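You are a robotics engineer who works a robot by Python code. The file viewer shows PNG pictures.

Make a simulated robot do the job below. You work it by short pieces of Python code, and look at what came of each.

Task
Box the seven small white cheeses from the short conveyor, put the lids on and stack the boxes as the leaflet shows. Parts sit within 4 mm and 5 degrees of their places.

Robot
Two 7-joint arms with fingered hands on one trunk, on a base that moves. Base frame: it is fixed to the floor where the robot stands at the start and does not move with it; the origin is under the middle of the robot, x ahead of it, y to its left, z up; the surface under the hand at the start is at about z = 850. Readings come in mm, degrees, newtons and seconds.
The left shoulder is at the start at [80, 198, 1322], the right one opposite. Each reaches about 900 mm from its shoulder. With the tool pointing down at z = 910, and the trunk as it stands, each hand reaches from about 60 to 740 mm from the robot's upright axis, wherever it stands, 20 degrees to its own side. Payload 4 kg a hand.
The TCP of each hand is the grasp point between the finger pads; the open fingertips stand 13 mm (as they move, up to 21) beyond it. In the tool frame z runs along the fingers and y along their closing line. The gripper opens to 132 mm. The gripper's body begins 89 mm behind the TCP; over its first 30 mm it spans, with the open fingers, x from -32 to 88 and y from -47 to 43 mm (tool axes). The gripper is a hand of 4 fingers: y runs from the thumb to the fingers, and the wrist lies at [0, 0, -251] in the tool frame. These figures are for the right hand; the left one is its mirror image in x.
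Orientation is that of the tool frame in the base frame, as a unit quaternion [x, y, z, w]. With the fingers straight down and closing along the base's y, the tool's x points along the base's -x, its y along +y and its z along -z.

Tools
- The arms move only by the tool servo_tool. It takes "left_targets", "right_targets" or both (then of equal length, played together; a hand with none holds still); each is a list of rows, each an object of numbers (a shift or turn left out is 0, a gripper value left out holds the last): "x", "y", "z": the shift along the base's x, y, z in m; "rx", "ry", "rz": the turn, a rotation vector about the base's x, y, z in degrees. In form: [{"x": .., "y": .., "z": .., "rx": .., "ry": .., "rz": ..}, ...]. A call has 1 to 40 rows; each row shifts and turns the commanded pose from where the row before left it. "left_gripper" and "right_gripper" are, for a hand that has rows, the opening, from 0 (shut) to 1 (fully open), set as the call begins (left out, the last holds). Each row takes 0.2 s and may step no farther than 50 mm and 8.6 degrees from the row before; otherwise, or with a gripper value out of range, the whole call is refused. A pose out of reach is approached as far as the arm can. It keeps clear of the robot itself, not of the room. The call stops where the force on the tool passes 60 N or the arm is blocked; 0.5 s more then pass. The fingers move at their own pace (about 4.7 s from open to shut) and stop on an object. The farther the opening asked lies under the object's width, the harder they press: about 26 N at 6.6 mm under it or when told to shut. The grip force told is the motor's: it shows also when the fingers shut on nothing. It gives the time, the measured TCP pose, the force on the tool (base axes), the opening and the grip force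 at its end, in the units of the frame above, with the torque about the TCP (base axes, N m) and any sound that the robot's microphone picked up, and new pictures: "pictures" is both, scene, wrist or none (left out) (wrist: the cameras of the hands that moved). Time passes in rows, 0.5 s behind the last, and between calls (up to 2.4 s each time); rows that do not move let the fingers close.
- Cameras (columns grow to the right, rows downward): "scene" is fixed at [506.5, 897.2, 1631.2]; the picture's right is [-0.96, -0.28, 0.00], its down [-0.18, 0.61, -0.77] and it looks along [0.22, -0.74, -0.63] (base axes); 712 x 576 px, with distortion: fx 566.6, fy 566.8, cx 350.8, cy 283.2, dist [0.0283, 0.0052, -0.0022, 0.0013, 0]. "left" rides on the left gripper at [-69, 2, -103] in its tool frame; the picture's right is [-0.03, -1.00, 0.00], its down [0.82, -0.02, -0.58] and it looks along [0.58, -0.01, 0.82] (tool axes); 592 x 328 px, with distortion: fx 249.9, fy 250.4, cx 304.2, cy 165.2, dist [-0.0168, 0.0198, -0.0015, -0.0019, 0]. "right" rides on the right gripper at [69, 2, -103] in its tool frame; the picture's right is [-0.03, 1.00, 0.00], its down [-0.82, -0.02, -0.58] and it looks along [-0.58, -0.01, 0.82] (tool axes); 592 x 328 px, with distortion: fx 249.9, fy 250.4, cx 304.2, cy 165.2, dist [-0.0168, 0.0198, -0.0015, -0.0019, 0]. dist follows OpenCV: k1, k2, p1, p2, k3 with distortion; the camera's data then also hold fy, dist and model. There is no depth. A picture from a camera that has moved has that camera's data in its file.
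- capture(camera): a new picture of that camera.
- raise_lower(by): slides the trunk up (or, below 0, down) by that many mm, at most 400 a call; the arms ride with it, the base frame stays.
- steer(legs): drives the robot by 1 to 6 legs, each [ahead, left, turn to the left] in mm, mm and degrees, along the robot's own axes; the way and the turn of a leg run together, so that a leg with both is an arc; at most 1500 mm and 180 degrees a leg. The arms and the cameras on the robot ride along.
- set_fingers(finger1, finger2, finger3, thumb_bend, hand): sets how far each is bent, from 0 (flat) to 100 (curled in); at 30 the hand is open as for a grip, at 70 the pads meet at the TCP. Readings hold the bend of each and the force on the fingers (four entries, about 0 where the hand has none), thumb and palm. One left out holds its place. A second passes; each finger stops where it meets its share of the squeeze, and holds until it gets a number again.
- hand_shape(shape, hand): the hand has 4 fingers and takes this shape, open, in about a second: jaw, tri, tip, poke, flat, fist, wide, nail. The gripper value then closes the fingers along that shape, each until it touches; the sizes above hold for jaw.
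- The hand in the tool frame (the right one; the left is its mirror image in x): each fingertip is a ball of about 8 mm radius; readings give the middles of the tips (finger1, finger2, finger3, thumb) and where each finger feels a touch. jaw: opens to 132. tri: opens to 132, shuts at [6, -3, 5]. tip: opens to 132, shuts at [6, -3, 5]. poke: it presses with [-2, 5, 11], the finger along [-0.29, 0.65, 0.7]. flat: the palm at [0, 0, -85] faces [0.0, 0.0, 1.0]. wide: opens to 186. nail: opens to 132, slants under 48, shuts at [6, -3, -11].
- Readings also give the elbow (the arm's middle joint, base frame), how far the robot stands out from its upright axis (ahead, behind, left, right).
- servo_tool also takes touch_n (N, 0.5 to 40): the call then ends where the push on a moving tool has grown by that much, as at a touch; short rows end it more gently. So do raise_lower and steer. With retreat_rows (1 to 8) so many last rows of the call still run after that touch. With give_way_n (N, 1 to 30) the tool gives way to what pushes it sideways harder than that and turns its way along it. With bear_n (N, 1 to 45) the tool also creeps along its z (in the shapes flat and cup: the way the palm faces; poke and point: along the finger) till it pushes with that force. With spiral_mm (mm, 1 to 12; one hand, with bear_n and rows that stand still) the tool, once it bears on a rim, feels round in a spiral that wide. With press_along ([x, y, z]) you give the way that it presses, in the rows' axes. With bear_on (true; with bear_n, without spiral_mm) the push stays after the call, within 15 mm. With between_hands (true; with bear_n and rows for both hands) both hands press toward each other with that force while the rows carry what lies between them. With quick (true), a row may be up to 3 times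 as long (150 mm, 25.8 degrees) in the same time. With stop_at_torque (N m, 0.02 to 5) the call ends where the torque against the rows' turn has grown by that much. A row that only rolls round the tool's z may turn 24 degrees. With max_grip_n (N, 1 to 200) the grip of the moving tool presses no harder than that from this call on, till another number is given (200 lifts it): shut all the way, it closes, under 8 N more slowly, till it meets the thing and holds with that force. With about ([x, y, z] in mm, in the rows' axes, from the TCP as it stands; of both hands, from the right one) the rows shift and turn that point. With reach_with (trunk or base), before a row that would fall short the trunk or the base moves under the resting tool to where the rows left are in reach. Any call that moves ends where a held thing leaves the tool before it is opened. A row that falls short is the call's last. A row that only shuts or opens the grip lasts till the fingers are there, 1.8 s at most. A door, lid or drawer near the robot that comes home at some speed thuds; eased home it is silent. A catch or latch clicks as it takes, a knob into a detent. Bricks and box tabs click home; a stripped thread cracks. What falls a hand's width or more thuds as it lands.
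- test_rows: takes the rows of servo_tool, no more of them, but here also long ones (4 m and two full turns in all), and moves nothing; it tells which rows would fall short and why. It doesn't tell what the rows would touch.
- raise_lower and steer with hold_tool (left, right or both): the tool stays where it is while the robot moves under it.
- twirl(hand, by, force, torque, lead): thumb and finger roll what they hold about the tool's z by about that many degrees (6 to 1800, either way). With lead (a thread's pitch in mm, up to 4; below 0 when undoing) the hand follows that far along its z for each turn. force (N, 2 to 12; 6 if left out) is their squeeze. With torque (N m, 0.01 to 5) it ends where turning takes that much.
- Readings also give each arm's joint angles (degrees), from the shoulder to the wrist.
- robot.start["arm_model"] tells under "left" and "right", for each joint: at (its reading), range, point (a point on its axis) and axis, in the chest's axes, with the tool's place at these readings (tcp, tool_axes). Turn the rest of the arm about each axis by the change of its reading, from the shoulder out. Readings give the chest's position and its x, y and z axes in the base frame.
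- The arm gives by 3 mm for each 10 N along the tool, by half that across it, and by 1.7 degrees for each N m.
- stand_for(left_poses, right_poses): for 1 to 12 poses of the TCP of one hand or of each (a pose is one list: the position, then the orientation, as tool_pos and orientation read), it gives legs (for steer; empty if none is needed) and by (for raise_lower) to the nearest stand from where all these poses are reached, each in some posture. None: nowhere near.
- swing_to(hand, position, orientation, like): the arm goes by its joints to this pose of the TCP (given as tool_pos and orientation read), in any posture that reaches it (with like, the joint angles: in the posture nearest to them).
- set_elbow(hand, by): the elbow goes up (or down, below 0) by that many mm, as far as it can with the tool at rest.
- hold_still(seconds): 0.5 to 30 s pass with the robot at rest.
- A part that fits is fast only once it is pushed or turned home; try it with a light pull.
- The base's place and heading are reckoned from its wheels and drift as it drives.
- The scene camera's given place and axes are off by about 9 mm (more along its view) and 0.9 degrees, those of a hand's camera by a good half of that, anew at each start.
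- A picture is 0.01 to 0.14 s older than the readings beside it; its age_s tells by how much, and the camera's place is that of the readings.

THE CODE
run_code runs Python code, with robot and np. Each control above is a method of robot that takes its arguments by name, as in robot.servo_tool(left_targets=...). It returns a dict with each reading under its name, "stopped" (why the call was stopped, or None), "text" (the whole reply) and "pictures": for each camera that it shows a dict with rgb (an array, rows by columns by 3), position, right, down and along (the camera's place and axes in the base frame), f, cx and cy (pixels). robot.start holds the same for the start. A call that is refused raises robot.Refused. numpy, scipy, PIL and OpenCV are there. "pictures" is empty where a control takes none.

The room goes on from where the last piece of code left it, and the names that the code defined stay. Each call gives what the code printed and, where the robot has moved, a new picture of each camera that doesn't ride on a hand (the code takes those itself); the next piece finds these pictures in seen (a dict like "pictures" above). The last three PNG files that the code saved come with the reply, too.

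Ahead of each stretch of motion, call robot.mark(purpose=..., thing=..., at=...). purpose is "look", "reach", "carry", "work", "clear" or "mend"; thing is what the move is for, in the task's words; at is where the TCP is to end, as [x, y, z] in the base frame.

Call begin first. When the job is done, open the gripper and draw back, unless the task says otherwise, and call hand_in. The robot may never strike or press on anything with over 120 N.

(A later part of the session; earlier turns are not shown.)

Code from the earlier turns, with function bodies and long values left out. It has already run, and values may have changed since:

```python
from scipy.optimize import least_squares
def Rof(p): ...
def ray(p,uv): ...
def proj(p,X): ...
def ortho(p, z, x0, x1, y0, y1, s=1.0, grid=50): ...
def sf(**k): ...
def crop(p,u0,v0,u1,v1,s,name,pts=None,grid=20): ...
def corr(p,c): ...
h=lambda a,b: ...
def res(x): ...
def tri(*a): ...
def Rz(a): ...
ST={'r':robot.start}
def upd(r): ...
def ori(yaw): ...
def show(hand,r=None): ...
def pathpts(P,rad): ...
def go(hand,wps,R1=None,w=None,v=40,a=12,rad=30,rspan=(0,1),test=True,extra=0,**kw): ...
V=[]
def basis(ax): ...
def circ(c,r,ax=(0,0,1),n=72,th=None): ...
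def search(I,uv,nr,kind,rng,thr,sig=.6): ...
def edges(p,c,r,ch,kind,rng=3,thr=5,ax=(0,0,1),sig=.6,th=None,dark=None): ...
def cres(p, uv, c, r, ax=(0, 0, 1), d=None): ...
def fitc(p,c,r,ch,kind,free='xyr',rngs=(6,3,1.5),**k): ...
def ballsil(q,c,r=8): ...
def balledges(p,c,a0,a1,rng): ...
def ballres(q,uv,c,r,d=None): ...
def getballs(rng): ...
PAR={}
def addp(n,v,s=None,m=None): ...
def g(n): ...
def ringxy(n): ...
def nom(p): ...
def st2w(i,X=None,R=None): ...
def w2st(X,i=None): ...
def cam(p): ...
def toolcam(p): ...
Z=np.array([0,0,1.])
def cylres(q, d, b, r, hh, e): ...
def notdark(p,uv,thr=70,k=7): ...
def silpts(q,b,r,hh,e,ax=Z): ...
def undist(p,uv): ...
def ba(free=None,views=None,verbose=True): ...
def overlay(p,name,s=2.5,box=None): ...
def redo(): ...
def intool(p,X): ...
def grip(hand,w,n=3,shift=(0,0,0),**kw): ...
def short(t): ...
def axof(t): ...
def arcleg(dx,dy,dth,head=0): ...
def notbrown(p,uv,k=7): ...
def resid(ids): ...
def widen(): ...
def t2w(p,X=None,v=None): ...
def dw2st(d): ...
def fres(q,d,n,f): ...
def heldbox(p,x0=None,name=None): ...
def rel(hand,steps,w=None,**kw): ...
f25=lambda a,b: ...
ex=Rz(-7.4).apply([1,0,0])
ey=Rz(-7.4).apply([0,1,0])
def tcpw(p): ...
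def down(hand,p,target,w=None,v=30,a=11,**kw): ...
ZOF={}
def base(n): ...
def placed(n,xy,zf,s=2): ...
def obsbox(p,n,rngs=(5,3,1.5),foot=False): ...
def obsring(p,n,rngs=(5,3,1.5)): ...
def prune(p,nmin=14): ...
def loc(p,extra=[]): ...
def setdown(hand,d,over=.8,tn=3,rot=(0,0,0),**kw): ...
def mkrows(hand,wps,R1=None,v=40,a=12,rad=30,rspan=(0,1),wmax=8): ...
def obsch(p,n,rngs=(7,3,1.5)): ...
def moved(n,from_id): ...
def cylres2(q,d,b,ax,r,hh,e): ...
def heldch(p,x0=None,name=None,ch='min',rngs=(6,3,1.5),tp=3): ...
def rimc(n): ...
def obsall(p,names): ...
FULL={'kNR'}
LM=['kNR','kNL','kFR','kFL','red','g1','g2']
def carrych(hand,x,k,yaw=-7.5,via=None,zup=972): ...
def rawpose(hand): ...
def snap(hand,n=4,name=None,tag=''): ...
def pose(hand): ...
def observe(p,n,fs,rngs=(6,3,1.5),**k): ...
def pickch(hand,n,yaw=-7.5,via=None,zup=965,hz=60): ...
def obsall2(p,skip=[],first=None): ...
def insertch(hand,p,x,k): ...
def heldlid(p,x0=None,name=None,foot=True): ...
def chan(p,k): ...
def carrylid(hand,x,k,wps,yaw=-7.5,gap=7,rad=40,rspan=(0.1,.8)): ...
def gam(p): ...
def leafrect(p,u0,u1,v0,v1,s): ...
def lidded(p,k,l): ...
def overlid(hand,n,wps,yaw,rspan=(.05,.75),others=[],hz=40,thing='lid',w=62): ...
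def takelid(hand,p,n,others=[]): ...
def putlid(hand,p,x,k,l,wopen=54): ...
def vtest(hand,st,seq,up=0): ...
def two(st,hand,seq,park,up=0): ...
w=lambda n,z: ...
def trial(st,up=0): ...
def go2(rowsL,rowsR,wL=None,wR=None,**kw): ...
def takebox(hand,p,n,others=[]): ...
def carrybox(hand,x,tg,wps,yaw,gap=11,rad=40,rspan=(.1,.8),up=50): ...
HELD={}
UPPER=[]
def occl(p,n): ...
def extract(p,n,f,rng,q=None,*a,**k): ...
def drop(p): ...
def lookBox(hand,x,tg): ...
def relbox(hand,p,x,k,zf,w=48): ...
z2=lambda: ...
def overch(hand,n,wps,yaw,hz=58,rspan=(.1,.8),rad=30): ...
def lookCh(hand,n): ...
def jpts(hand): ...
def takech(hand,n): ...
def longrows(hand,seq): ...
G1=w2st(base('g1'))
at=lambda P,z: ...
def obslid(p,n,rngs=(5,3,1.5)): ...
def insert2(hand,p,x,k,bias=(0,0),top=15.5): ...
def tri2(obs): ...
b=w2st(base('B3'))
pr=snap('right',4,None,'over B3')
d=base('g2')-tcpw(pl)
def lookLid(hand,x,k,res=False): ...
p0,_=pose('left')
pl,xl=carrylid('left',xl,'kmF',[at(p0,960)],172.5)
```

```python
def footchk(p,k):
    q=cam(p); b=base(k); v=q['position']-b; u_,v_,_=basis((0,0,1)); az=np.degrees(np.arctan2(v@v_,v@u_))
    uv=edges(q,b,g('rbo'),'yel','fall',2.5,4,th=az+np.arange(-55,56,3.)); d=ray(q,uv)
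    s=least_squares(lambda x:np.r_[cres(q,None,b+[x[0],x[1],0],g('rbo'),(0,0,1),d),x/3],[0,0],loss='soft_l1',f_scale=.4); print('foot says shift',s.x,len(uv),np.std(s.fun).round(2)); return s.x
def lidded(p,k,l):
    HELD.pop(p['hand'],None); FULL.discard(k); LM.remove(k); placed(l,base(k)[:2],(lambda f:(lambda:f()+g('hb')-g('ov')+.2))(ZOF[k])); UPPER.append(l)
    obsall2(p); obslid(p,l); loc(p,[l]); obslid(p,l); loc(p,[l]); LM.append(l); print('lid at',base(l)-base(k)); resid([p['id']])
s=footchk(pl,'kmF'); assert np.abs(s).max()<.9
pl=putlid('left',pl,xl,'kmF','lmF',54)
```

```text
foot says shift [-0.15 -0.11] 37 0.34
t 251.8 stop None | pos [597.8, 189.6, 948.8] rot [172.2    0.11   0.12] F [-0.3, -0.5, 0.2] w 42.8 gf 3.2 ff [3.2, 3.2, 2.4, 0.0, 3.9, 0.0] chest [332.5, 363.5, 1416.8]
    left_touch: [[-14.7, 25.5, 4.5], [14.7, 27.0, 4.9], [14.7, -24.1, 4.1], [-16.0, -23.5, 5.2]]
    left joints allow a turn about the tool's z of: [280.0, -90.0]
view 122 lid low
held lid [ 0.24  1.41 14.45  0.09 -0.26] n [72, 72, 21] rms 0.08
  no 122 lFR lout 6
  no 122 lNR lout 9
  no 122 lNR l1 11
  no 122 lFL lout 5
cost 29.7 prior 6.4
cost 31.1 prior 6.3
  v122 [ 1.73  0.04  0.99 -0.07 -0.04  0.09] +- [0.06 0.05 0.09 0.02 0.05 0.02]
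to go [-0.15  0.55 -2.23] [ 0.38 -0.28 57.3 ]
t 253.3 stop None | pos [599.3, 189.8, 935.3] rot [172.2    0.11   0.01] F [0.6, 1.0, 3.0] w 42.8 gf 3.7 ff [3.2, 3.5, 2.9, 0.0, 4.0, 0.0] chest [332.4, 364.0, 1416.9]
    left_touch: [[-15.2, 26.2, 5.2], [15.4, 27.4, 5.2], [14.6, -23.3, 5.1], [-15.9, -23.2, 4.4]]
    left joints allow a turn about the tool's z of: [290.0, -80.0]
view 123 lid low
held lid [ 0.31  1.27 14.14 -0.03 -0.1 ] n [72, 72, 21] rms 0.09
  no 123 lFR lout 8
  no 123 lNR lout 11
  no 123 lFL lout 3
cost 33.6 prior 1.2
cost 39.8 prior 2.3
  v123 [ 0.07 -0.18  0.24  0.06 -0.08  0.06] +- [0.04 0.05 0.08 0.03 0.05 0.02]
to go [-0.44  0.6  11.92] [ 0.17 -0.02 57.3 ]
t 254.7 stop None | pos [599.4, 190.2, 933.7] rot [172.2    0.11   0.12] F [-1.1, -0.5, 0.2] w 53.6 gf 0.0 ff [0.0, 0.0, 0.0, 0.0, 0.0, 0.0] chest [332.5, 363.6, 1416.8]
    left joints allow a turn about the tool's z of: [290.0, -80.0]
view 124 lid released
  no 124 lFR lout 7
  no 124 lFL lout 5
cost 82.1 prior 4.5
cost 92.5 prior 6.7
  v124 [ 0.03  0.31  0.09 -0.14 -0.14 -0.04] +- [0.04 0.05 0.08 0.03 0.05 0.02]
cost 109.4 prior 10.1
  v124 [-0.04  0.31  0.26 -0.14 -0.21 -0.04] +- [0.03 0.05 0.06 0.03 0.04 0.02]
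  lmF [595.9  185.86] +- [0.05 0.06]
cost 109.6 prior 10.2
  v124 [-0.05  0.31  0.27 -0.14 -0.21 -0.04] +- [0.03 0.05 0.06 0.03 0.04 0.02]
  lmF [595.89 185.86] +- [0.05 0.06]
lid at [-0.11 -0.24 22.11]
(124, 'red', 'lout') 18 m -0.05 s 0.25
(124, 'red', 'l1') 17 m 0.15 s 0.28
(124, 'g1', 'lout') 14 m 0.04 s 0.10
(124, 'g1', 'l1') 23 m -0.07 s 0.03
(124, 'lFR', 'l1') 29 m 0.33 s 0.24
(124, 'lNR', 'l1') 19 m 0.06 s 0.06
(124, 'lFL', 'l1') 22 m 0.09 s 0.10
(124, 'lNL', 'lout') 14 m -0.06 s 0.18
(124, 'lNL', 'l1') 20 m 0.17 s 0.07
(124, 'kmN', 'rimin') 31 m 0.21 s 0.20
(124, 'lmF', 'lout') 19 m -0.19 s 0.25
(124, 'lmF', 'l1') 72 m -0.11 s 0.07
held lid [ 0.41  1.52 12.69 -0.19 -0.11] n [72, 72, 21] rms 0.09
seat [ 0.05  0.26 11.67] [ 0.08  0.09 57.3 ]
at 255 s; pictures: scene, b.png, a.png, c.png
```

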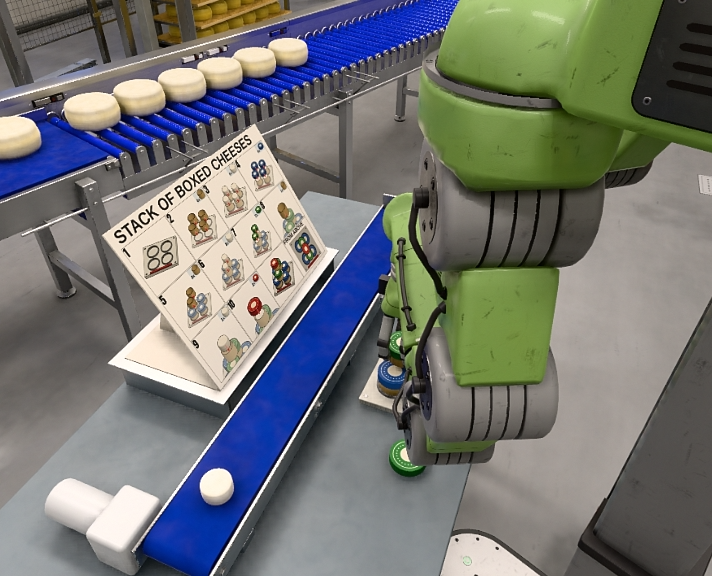

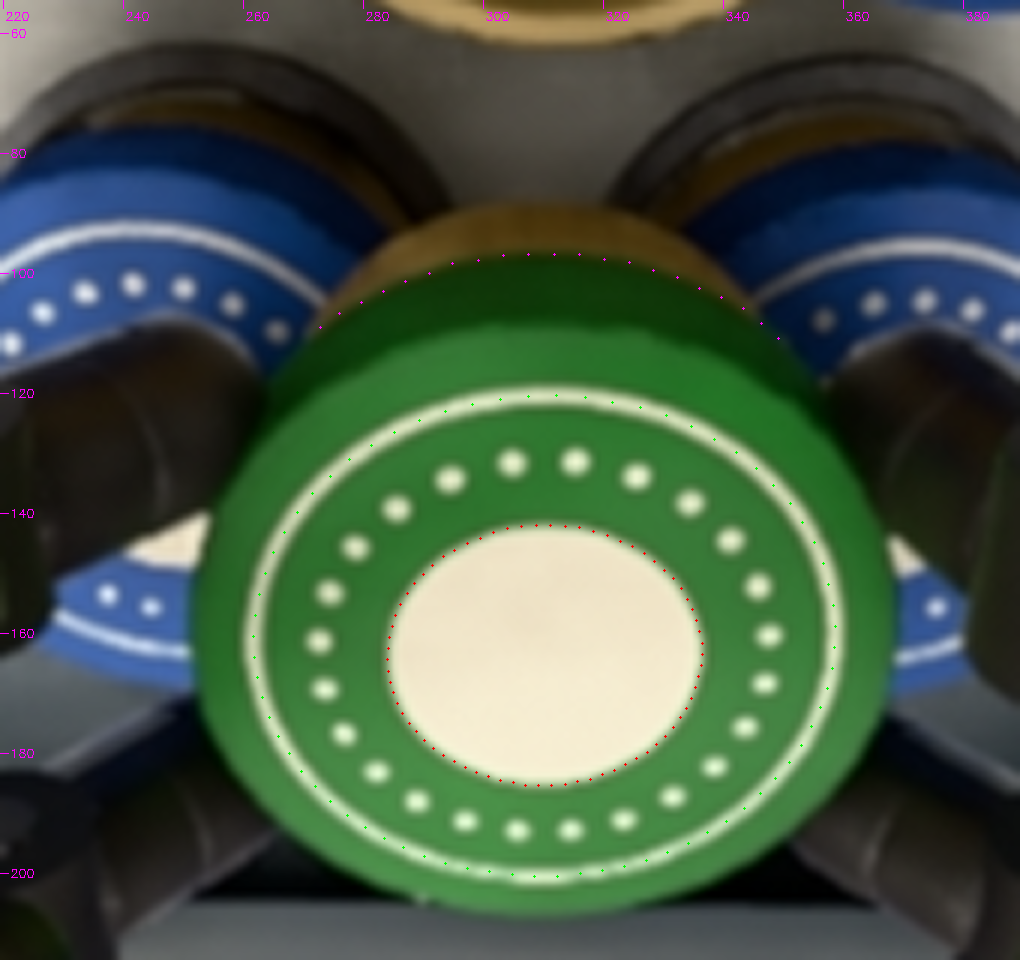

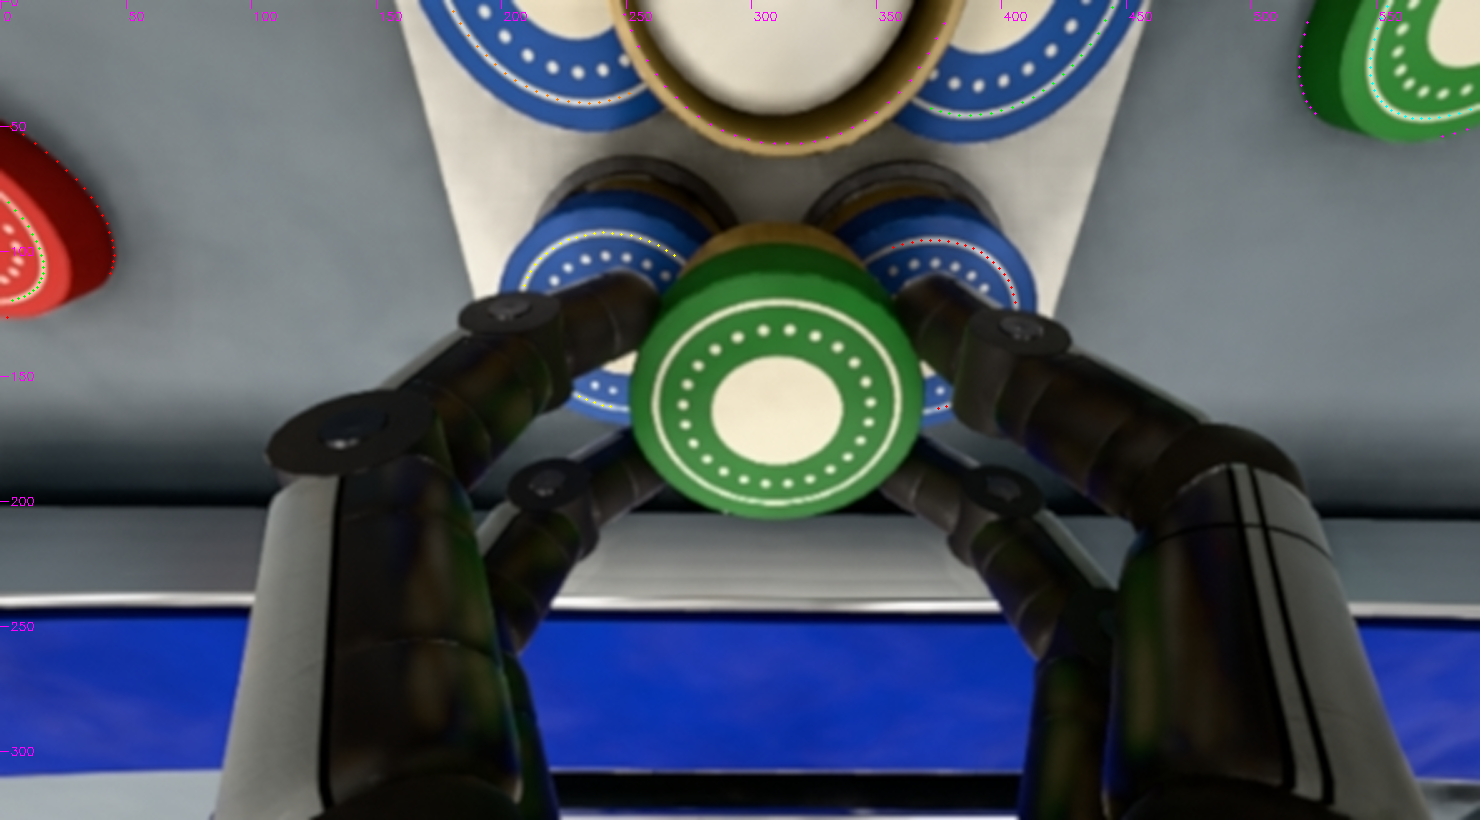

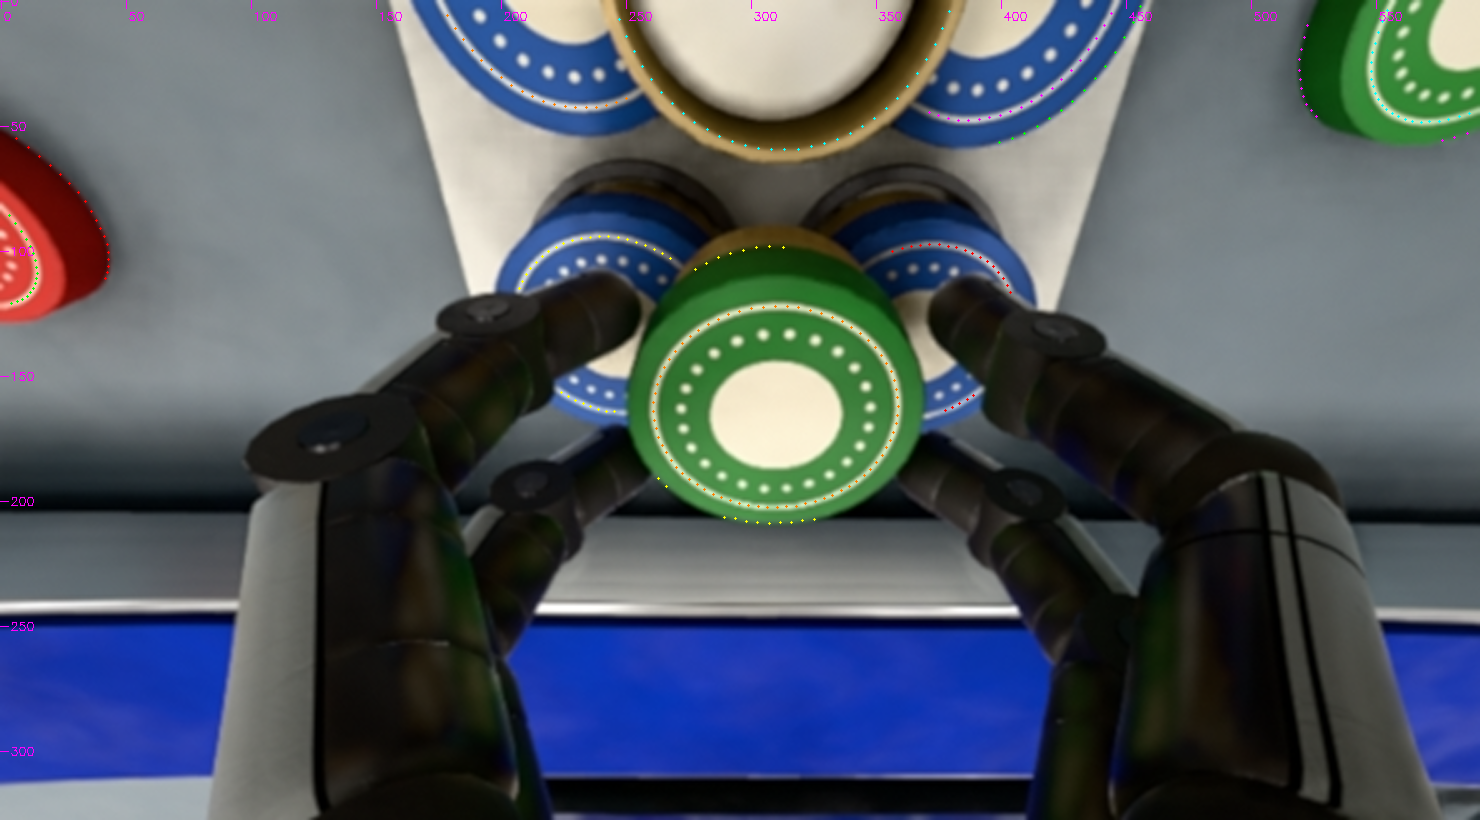

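```python
for n in ['lFL','lFR']: moved(n,124)
ba(free=['lmF','lFL','lFR','v124'],views=[124])
p0,_=pose('left')
pl=overlid('left','g1',[at(p0,985),[565,320,965],at(G1,925)],172.5,hz=42)
def takelid(hand,p,n,others=[],zt=15.6):
    d=dw2st(base(n)+Z*(zt+.2)-tcpw(p))
    rel(hand,[(d[0]*.8,d[1]*.8,d[2]*.4),(0,0,d[2]*.33),(0,0,d[2]*.2),(0,0,d[2]*.07)])
    p=snap(hand,4,None,'around '+n); obslid(p,n,(8,3,1.5)); obsall(p,others); loc(p); d=dw2st(base(n)+Z*zt-tcpw(p)); print('corr',d); overlay(p,'c.png')
    assert np.linalg.norm(d)<4
    grip(hand,0,4,d*.5,max_grip_n=3.5)
    p=snap(hand,4,None,n+' held'); x=heldlid(p,None,'b.png')
    if n in LM: LM.remove(n)
    assert min(np.array(ST['r'][hand+'_finger forces'])[[0,1,2,4]])>.4 and x[2]<16.8
    return x
xl=takelid('left',pl,'g1')
```

```text
cost 51.9 prior 7.2
  lmF [595.83 185.68] +- [0.05 0.07]
  lFL [602.35 221.43] +- [0.08 0.12]
  lFR [592.11 147.15] +- [0.07 0.1 ]
  v124 [-0.14  0.13  0.31 -0.09 -0.16 -0.1 ] +- [0.04 0.06 0.06 0.03 0.04 0.02]
t 257.4 stop None | pos [552.4, 360.6, 891.2] rot [172.78   0.02  -0.34] F [-0.5, -0.1, 0.0] w 60.9 gf 0.0 ff [0.0, 0.0, 0.0, 0.1, 0.0, 0.0] chest [330.7, 363.9, 1415.4]
    left joints allow a turn about the tool's z of: [280.0, -60.0]
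view 125 over g1
cost 24.8 prior 2.6
  v125 [ 1.17  0.16  1.1   0.   -0.01  0.  ] +- [0.26 0.07 0.32 0.08 0.08 0.08]
over [ -0.73  -0.06 -42.08]
t 258.5 stop None | pos [553.8, 361.3, 864.6] rot [172.78   0.02  -0.34] F [1.0, -0.7, -0.7] w 60.9 gf 0.1 ff [0.0, 0.0, 0.1, 0.1, 0.0, 0.0] chest [330.7, 363.8, 1415.4]
    left joints allow a turn about the tool's z of: [280.0, -60.0]
view 126 around g1
cost 25.2 prior 0.8
  v126 [ 0.16 -0.35  0.82 -0.   -0.01  0.  ] +- [0.31 0.05 0.3  0.08 0.08 0.08]
corr [-0.52  0.01 -0.56]
t 260.2 stop None | pos [553.7, 361.3, 864.8] rot [172.78   0.02  -0.34] F [0.6, -0.6, -1.2] w 42.7 gf 3.7 ff [3.3, 3.1, 2.5, 0.1, 3.9, 0.0] chest [330.7, 363.8, 1415.4]
    left_mean force: [-0.03, 0.32, 0.2]
    left_touch: [[-15.1, 26.4, 5.0], [14.6, 25.5, 4.6], [15.6, -24.7, 4.9], [-15.3, -25.1, 6.5]]
    right_mean force: [0.07, 0.17, -0.16]
    left joints allow a turn about the tool's z of: [280.0, -60.0]
   tips [[-17.5, 30.5, 5.0], [17.5, 31.5, 4.7], [17.8, -29.8, 5.0], [-17.7, -28.9, 6.2]]
view 127 g1 held
held lid [ 0.17  0.71 15.84  0.21 -0.06] n [72, 72, 21] rms 0.06
at 260 s; pictures: scene, c.png, b.png
```

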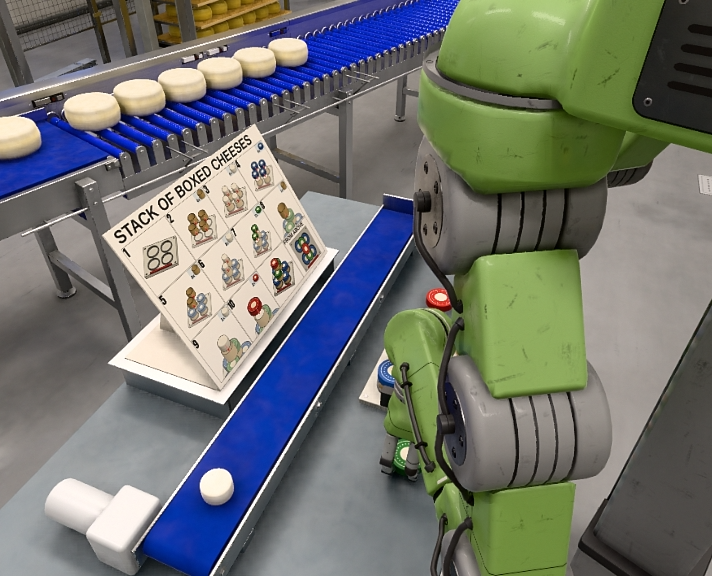

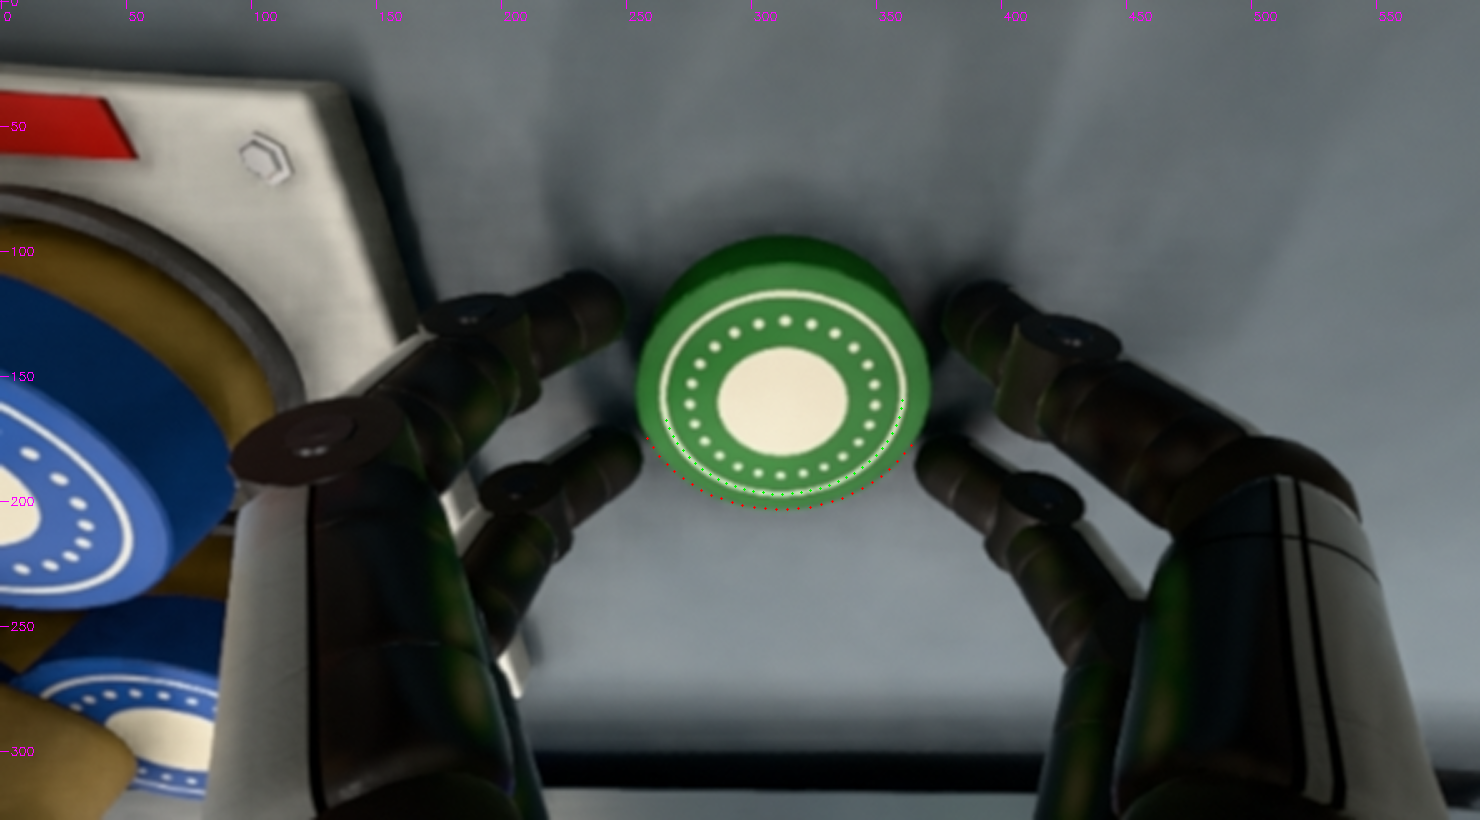

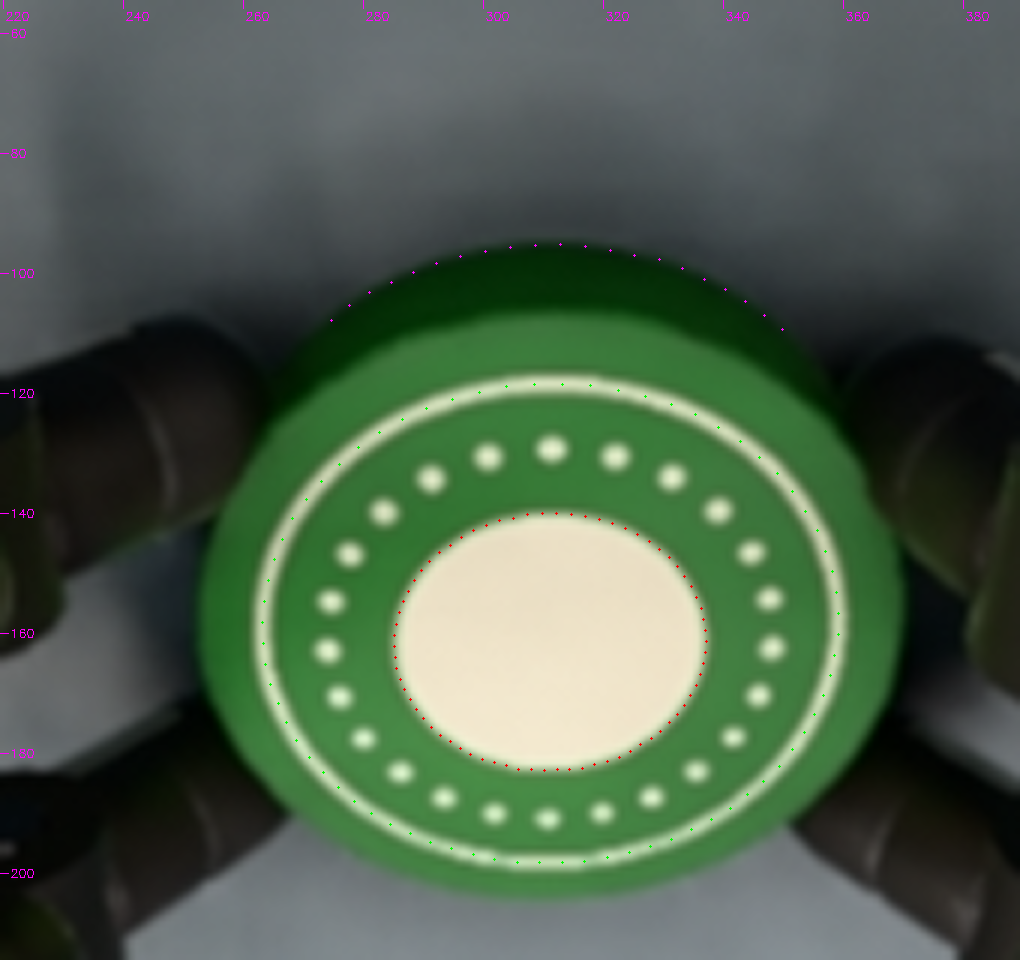

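```python
def carrylid(hand,x,k,wps,yaw=-7.5,gap=7,rad=40,rspan=(0.1,.8),up=50):
    T=w2st(rimc(k))+Z*gap-ori(yaw).apply(x[:3])
    robot.mark(purpose='carry',thing='lid',at=list((T-Z*(gap+13)).round()))
    go(hand,wps+[T+Z*up,T],ori(yaw),rad=rad,v=45,a=(11,6),extra=2,rspan=rspan)
    return lookLid(hand,x,k)
p0,_=pose('left')
pl,xl=carrylid('left',xl,'kmN',[at(p0,940)],172.5,rad=32,up=40); resid([pl['id']]); s=footchk(pl,'kmN')
```

```text
t 263.1 stop None | pos [526.1, 196.7, 956.6] rot [172.78  -0.35   0.09] F [0.1, -0.1, -0.8] w 42.7 gf 3.7 ff [3.2, 3.2, 2.4, 0.0, 3.9, 0.1] chest [331.7, 362.9, 1416.5]
    left_mean force: [-0.04, 0.14, 0.02]
    left_touch: [[-14.6, 26.0, 4.8], [15.0, 25.6, 4.9], [14.9, -24.6, 5.0], [-15.1, -25.2, 5.7]]
    right_mean force: [-0.19, 0.07, -0.66]
    left joints allow a turn about the tool's z of: [300.0, -80.0]
view 128 lid low
held lid [ 0.16  0.7  15.82  0.22 -0.04] n [72, 72, 21] rms 0.08
  no 128 lNR lout 9
  no 128 lFL lout 10
  no 128 lFL l1 10
  no 128 lNL lout 7
cost 47.4 prior 2.5
cost 47.4 prior 2.5
  v128 [ 0.41 -0.82  0.36 -0.02 -0.1  -0.01] +- [0.07 0.06 0.1  0.02 0.06 0.02]
to go [-0.26  1.17 -7.07] [-0.31 -0.49 57.3 ]
(128, 'red', 'lout') 56 m -0.14 s 0.10
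(128, 'red', 'l1') 72 m -0.04 s 0.06
(128, 'lNR', 'l1') 27 m 0.09 s 0.07
(128, 'lNL', 'l1') 28 m -0.01 s 0.22
(128, 'lmF', 'lout') 29 m -0.28 s 0.10
(128, 'lmF', 'l1') 52 m -0.06 s 0.09
foot says shift [-0.22  0.03] 37 0.24
at 263 s; pictures: scene, b.png, a.png
```

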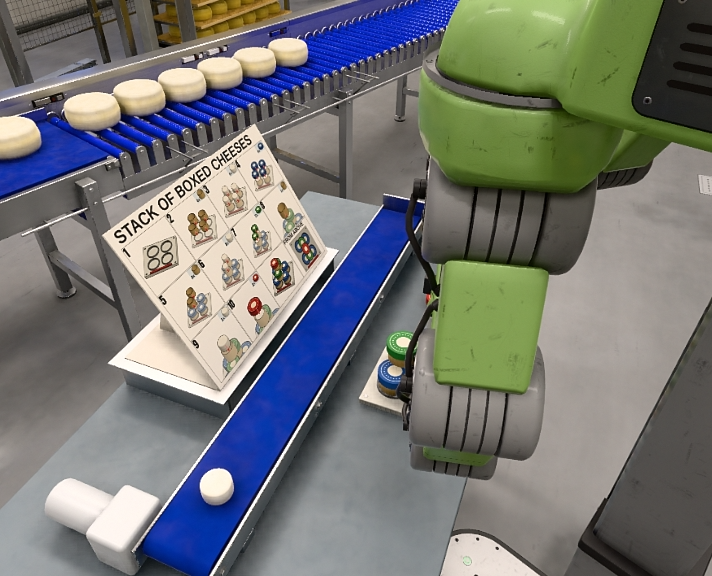

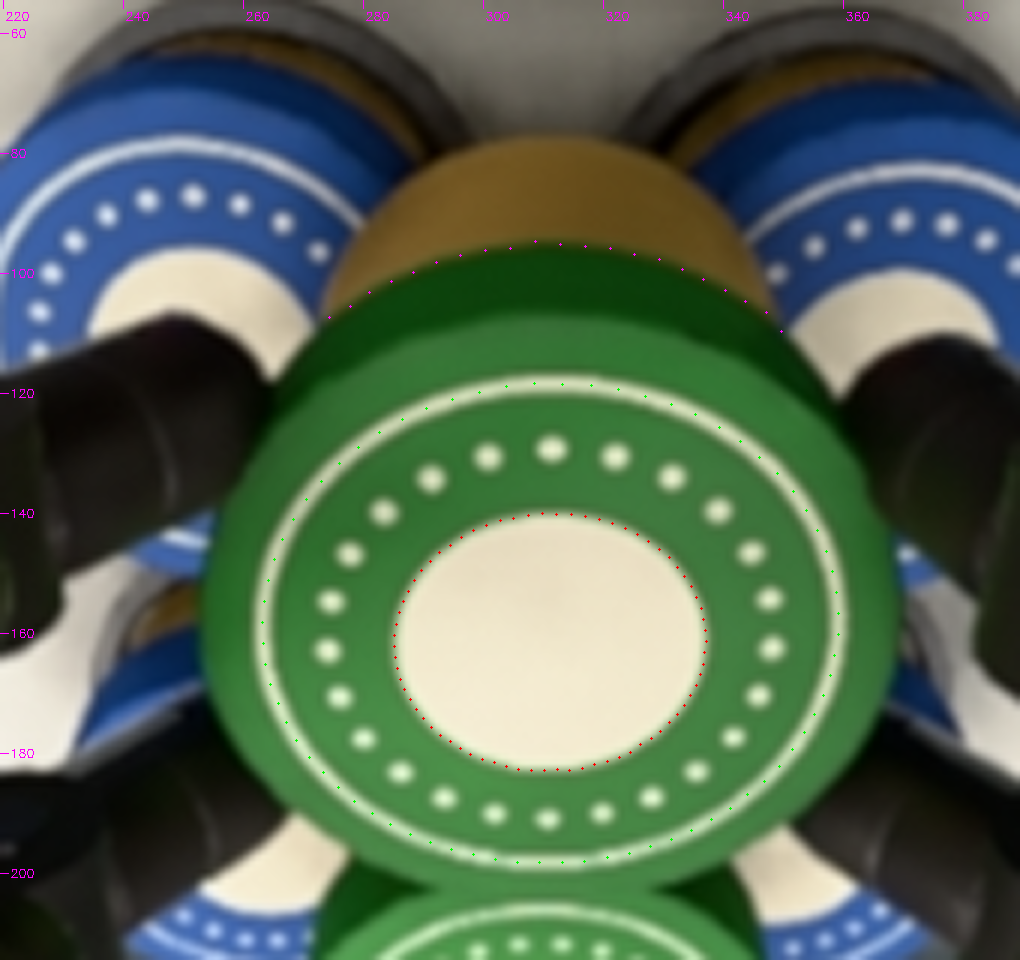

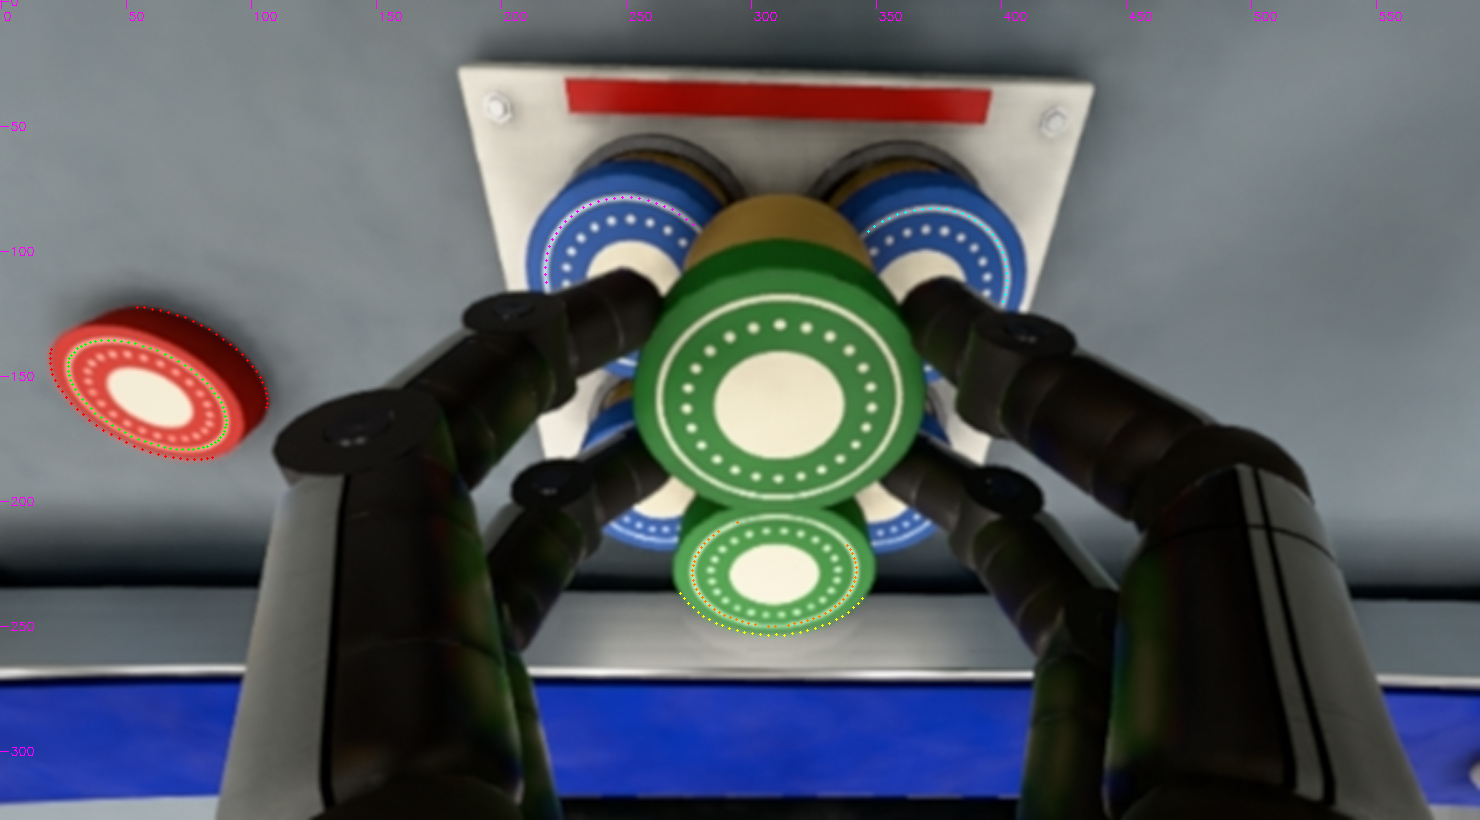

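```python
pl=putlid('left',pl,xl,'kmN','lmN',54)
```

```text
t 264.0 stop None | pos [525.6, 196.8, 950.2] rot [172.78  -0.35   0.09] F [-0.5, -1.2, -0.3] w 42.7 gf 3.6 ff [3.3, 3.2, 2.4, 0.0, 4.0, 0.0] chest [331.6, 362.4, 1418.0]
    left_touch: [[-14.6, 25.7, 5.2], [15.5, 26.2, 5.5], [15.1, -24.3, 5.7], [-15.2, -25.2, 5.8]]
    left joints allow a turn about the tool's z of: [300.0, -80.0]
view 129 lid low
held lid [ 0.16  0.71 15.81  0.19 -0.04] n [72, 72, 21] rms 0.07
  no 129 lNR lout 11
  no 129 lFL lout 11
  no 129 lFL l1 11
  no 129 lNL lout 7
cost 47.9 prior 3.1
cost 47.9 prior 3.1
  v129 [ 0.39  0.36  0.72  0.03 -0.07 -0.09] +- [0.07 0.05 0.1  0.03 0.06 0.02]
to go [-0.19  0.12 -2.41] [-0.32 -0.45 57.3 ]
t 266.1 stop stopped in row 6 (left hand): the force on the tool changed by as much as was asked; the commanded pose now lies on the row's line, as far along as the tool got | pos [524.4, 198.2, 935.7] rot [172.78  -0.34  -0.02] F [0.3, 0.7, 1.1] w 43.0 gf 2.8 ff [3.5, 3.9, 2.7, 0.0, 3.8, 0.1] chest [331.5, 362.6, 1417.9]
    left_touch: [[-15.2, 25.5, 5.8], [15.6, 25.8, 4.4], [14.3, -24.0, 5.3], [-14.5, -25.3, 5.2]]
    left joints allow a turn about the tool's z of: [300.0, -70.0]
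    stopped in row 6 (left hand): the force on the tool changed by as much as was asked; the commanded pose now lies on the row's line, as far along as the tool got
view 130 lid low
held lid [ 0.09  0.66 15.28 -0.04 -0.45] n [72, 72, 21] rms 0.09
  no 130 lNR lout 9
  no 130 lNL lout 4
cost 56.7 prior 7.2
cost 56.7 prior 7.2
  v130 [ 0.86 -0.5   0.65  0.03 -0.14 -0.13] +- [0.05 0.05 0.1  0.02 0.06 0.03]
to go [ 0.81  0.52 11.65] [ 0.11 -0.14 57.3 ]
t 267.5 stop None | pos [524.6, 197.6, 935.5] rot [172.78  -0.35   0.09] F [-0.1, 1.1, 0.3] w 54.3 gf 0.1 ff [0.0, 0.0, 0.1, 0.1, 0.1, 0.0] chest [331.6, 362.5, 1418.0]
    left joints allow a turn about the tool's z of: [300.0, -70.0]
view 131 lid released
  no 131 lNL lout 9
cost 66.9 prior 1.5
cost 66.9 prior 1.5
  v131 [ 0.7  -0.08  0.41  0.03  0.03 -0.06] +- [0.05 0.06 0.09 0.02 0.05 0.03]
cost 75.1 prior 1.8
  v131 [ 0.68 -0.09  0.44  0.03  0.04 -0.06] +- [0.05 0.05 0.09 0.02 0.05 0.03]
  lmN [522.12 194.27] +- [0.08 0.09]
cost 85.7 prior 2.8
  v131 [ 0.64 -0.12  0.58  0.06  0.08 -0.04] +- [0.05 0.05 0.07 0.02 0.05 0.02]
  lmN [522.24 194.42] +- [0.07 0.06]
lid at [-0.92  0.26 22.11]
(131, 'red', 'lout') 47 m -0.11 s 0.09
(131, 'red', 'l1') 72 m -0.05 s 0.08
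(131, 'lFR', 'l1') 15 m 0.11 s 0.07
(131, 'lNR', 'l1') 22 m 0.19 s 0.12
(131, 'lFL', 'l1') 18 m 0.14 s 0.12
(131, 'lNL', 'l1') 27 m 0.10 s 0.26
(131, 'lmF', 'lout') 33 m -0.37 s 0.12
(131, 'lmF', 'l1') 52 m -0.07 s 0.09
(131, 'lmN', 'lout') 17 m -0.16 s 0.43
(131, 'lmN', 'l1') 72 m -0.12 s 0.06
held lid [ 0.04  0.49 14.93 -0.25 -0.53] n [72, 72, 21] rms 0.09
seat [ 0.97 -0.27 11.6 ] [ 0.32 -0.06 57.3 ]
at 268 s; pictures: scene, b.png, a.png, c.png
```

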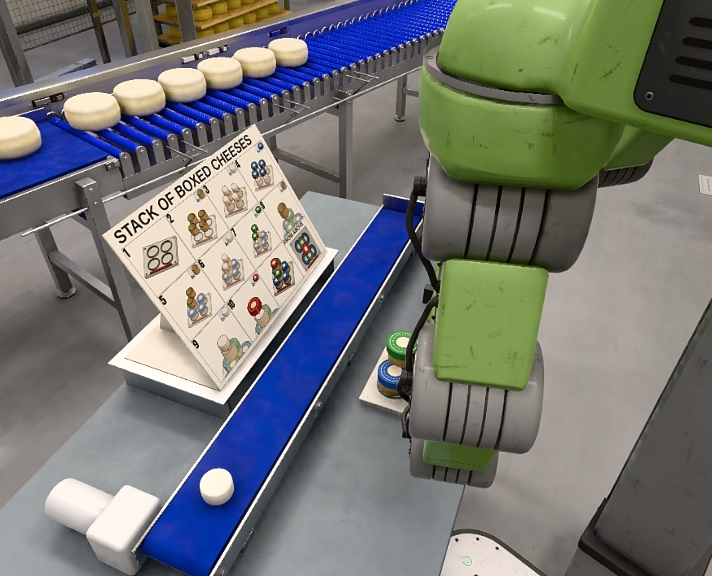

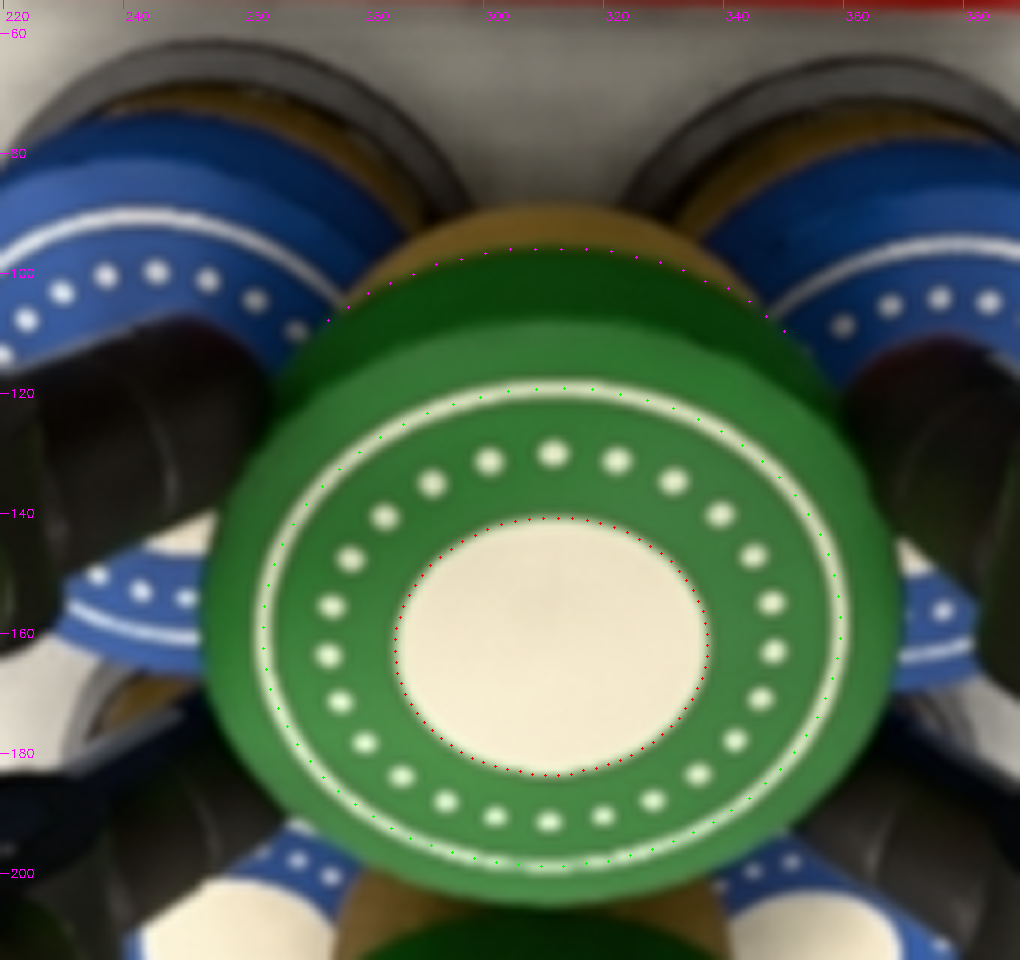

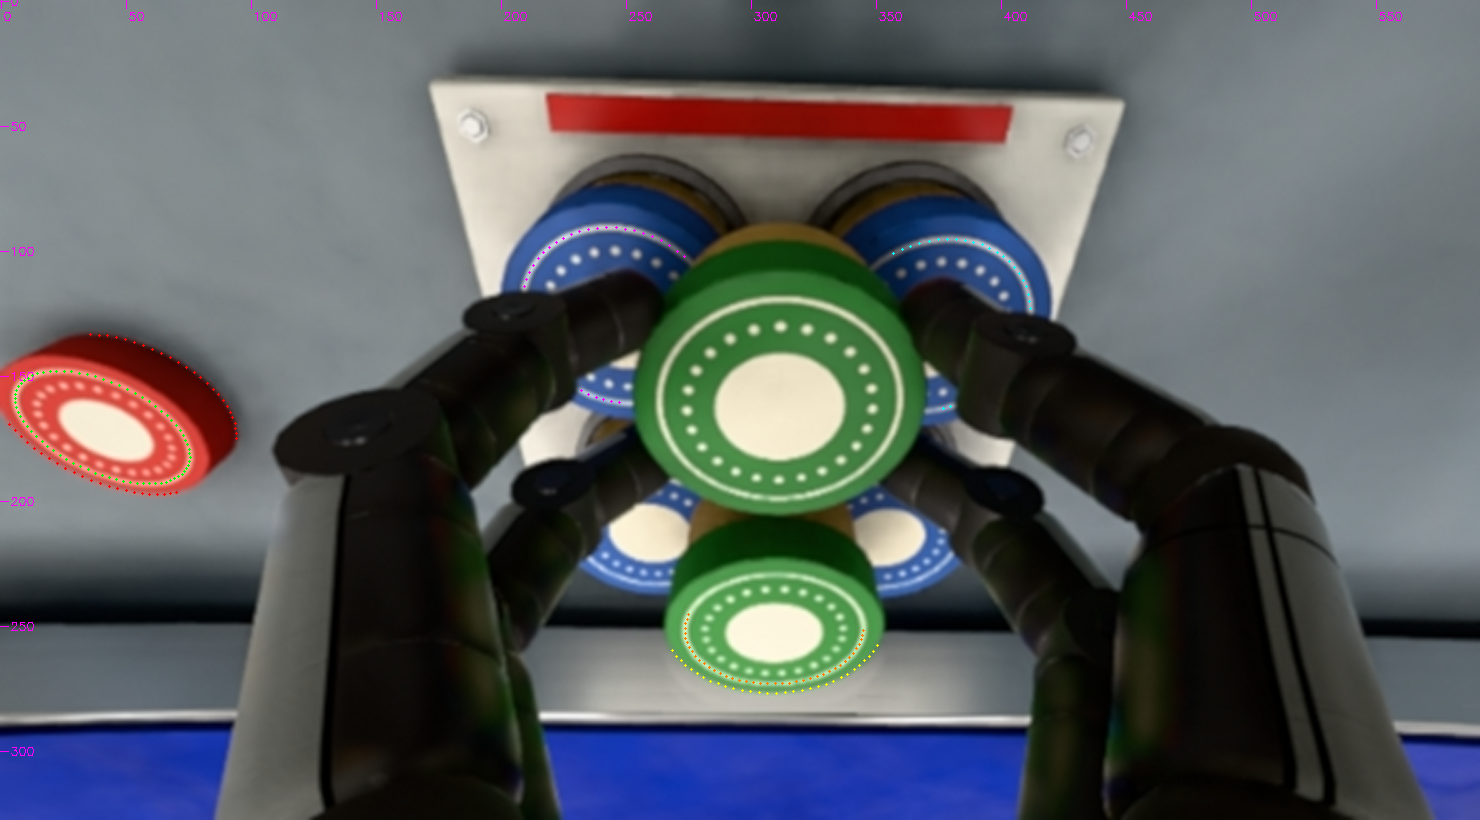

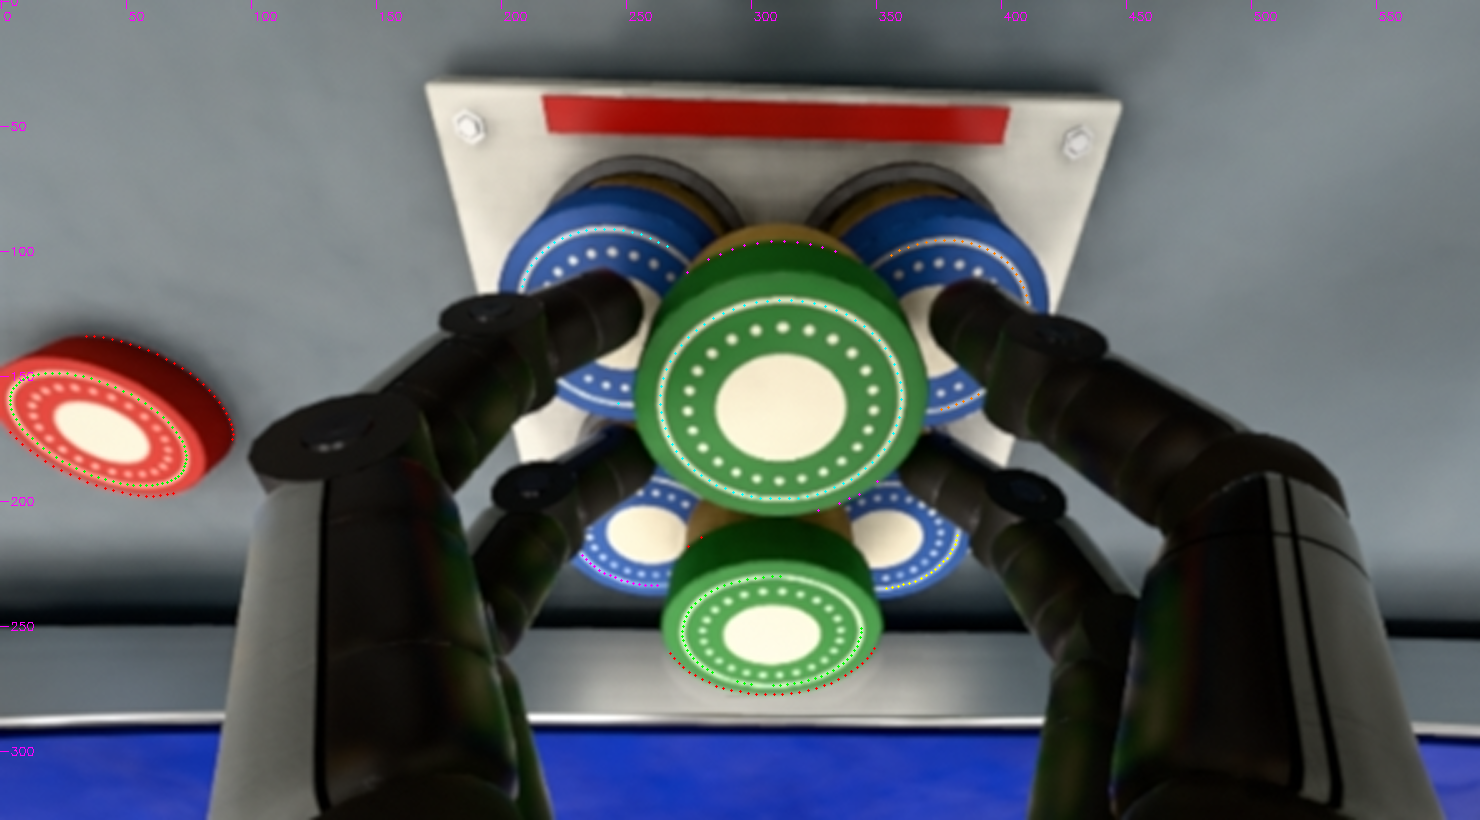

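```python
for n in ['lNL','lNR']: moved(n,130)
ba(free=['lmN','lNL','lNR','v131'],views=[131])
C7=w2st(base('c7')); TP=w2st(np.r_[ringxy('top'),0]); p0,_=pose('left')
seq=[(at(p0,990),172.5),(at((p0+C7)/2,995),172.5),(at(C7,1000),172.5),(at(C7,935),172.5),(at(C7,1000),172.5),(at((C7*2+TP)/3,1012),172.5),(at((C7+TP)/2,1018),172.5),(at((C7+TP*2)/3,1025),172.5),(at(TP,1035),172.5),(at(TP,985),172.5),(at(TP,1035),172.5),([760,450,1040],172.5)]
print(robot.test_rows(left_targets=longrows('left',seq))['text'])
```

```text
cost 50.7 prior 4.7
  lmN [522.05 194.47] +- [0.12 0.08]
  lNL [528.77 233.2 ] +- [0.13 0.11]
  lNR [517.83 155.55] +- [0.11 0.13]
  v131 [ 0.33 -0.08  0.79  0.09  0.09 -0.01] +- [0.13 0.07 0.09 0.02 0.05 0.03]
left hand would fall short: row 3, 4, 5, 6, 12 (row 3: the arm would meet the robot's body; short by 133.0 mm and 0.0 degrees; no clear posture reaches the last pose from here; it does with the base 71.0 mm ahead and 71.0 to the left; it does with the tool turned by [15.0, -2.0, 0.0] degrees about the base axes; with reach_with the robot looks for a place from which the rows are in reach)
left fingertips at the last pose, as now bent (base frame): [[737.0, 419.0, 1034.0], [773.0, 414.0, 1034.0], [782.0, 483.0, 1034.0], [747.0, 488.0, 1034.0]]
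at 268 s; pictures: scene
```

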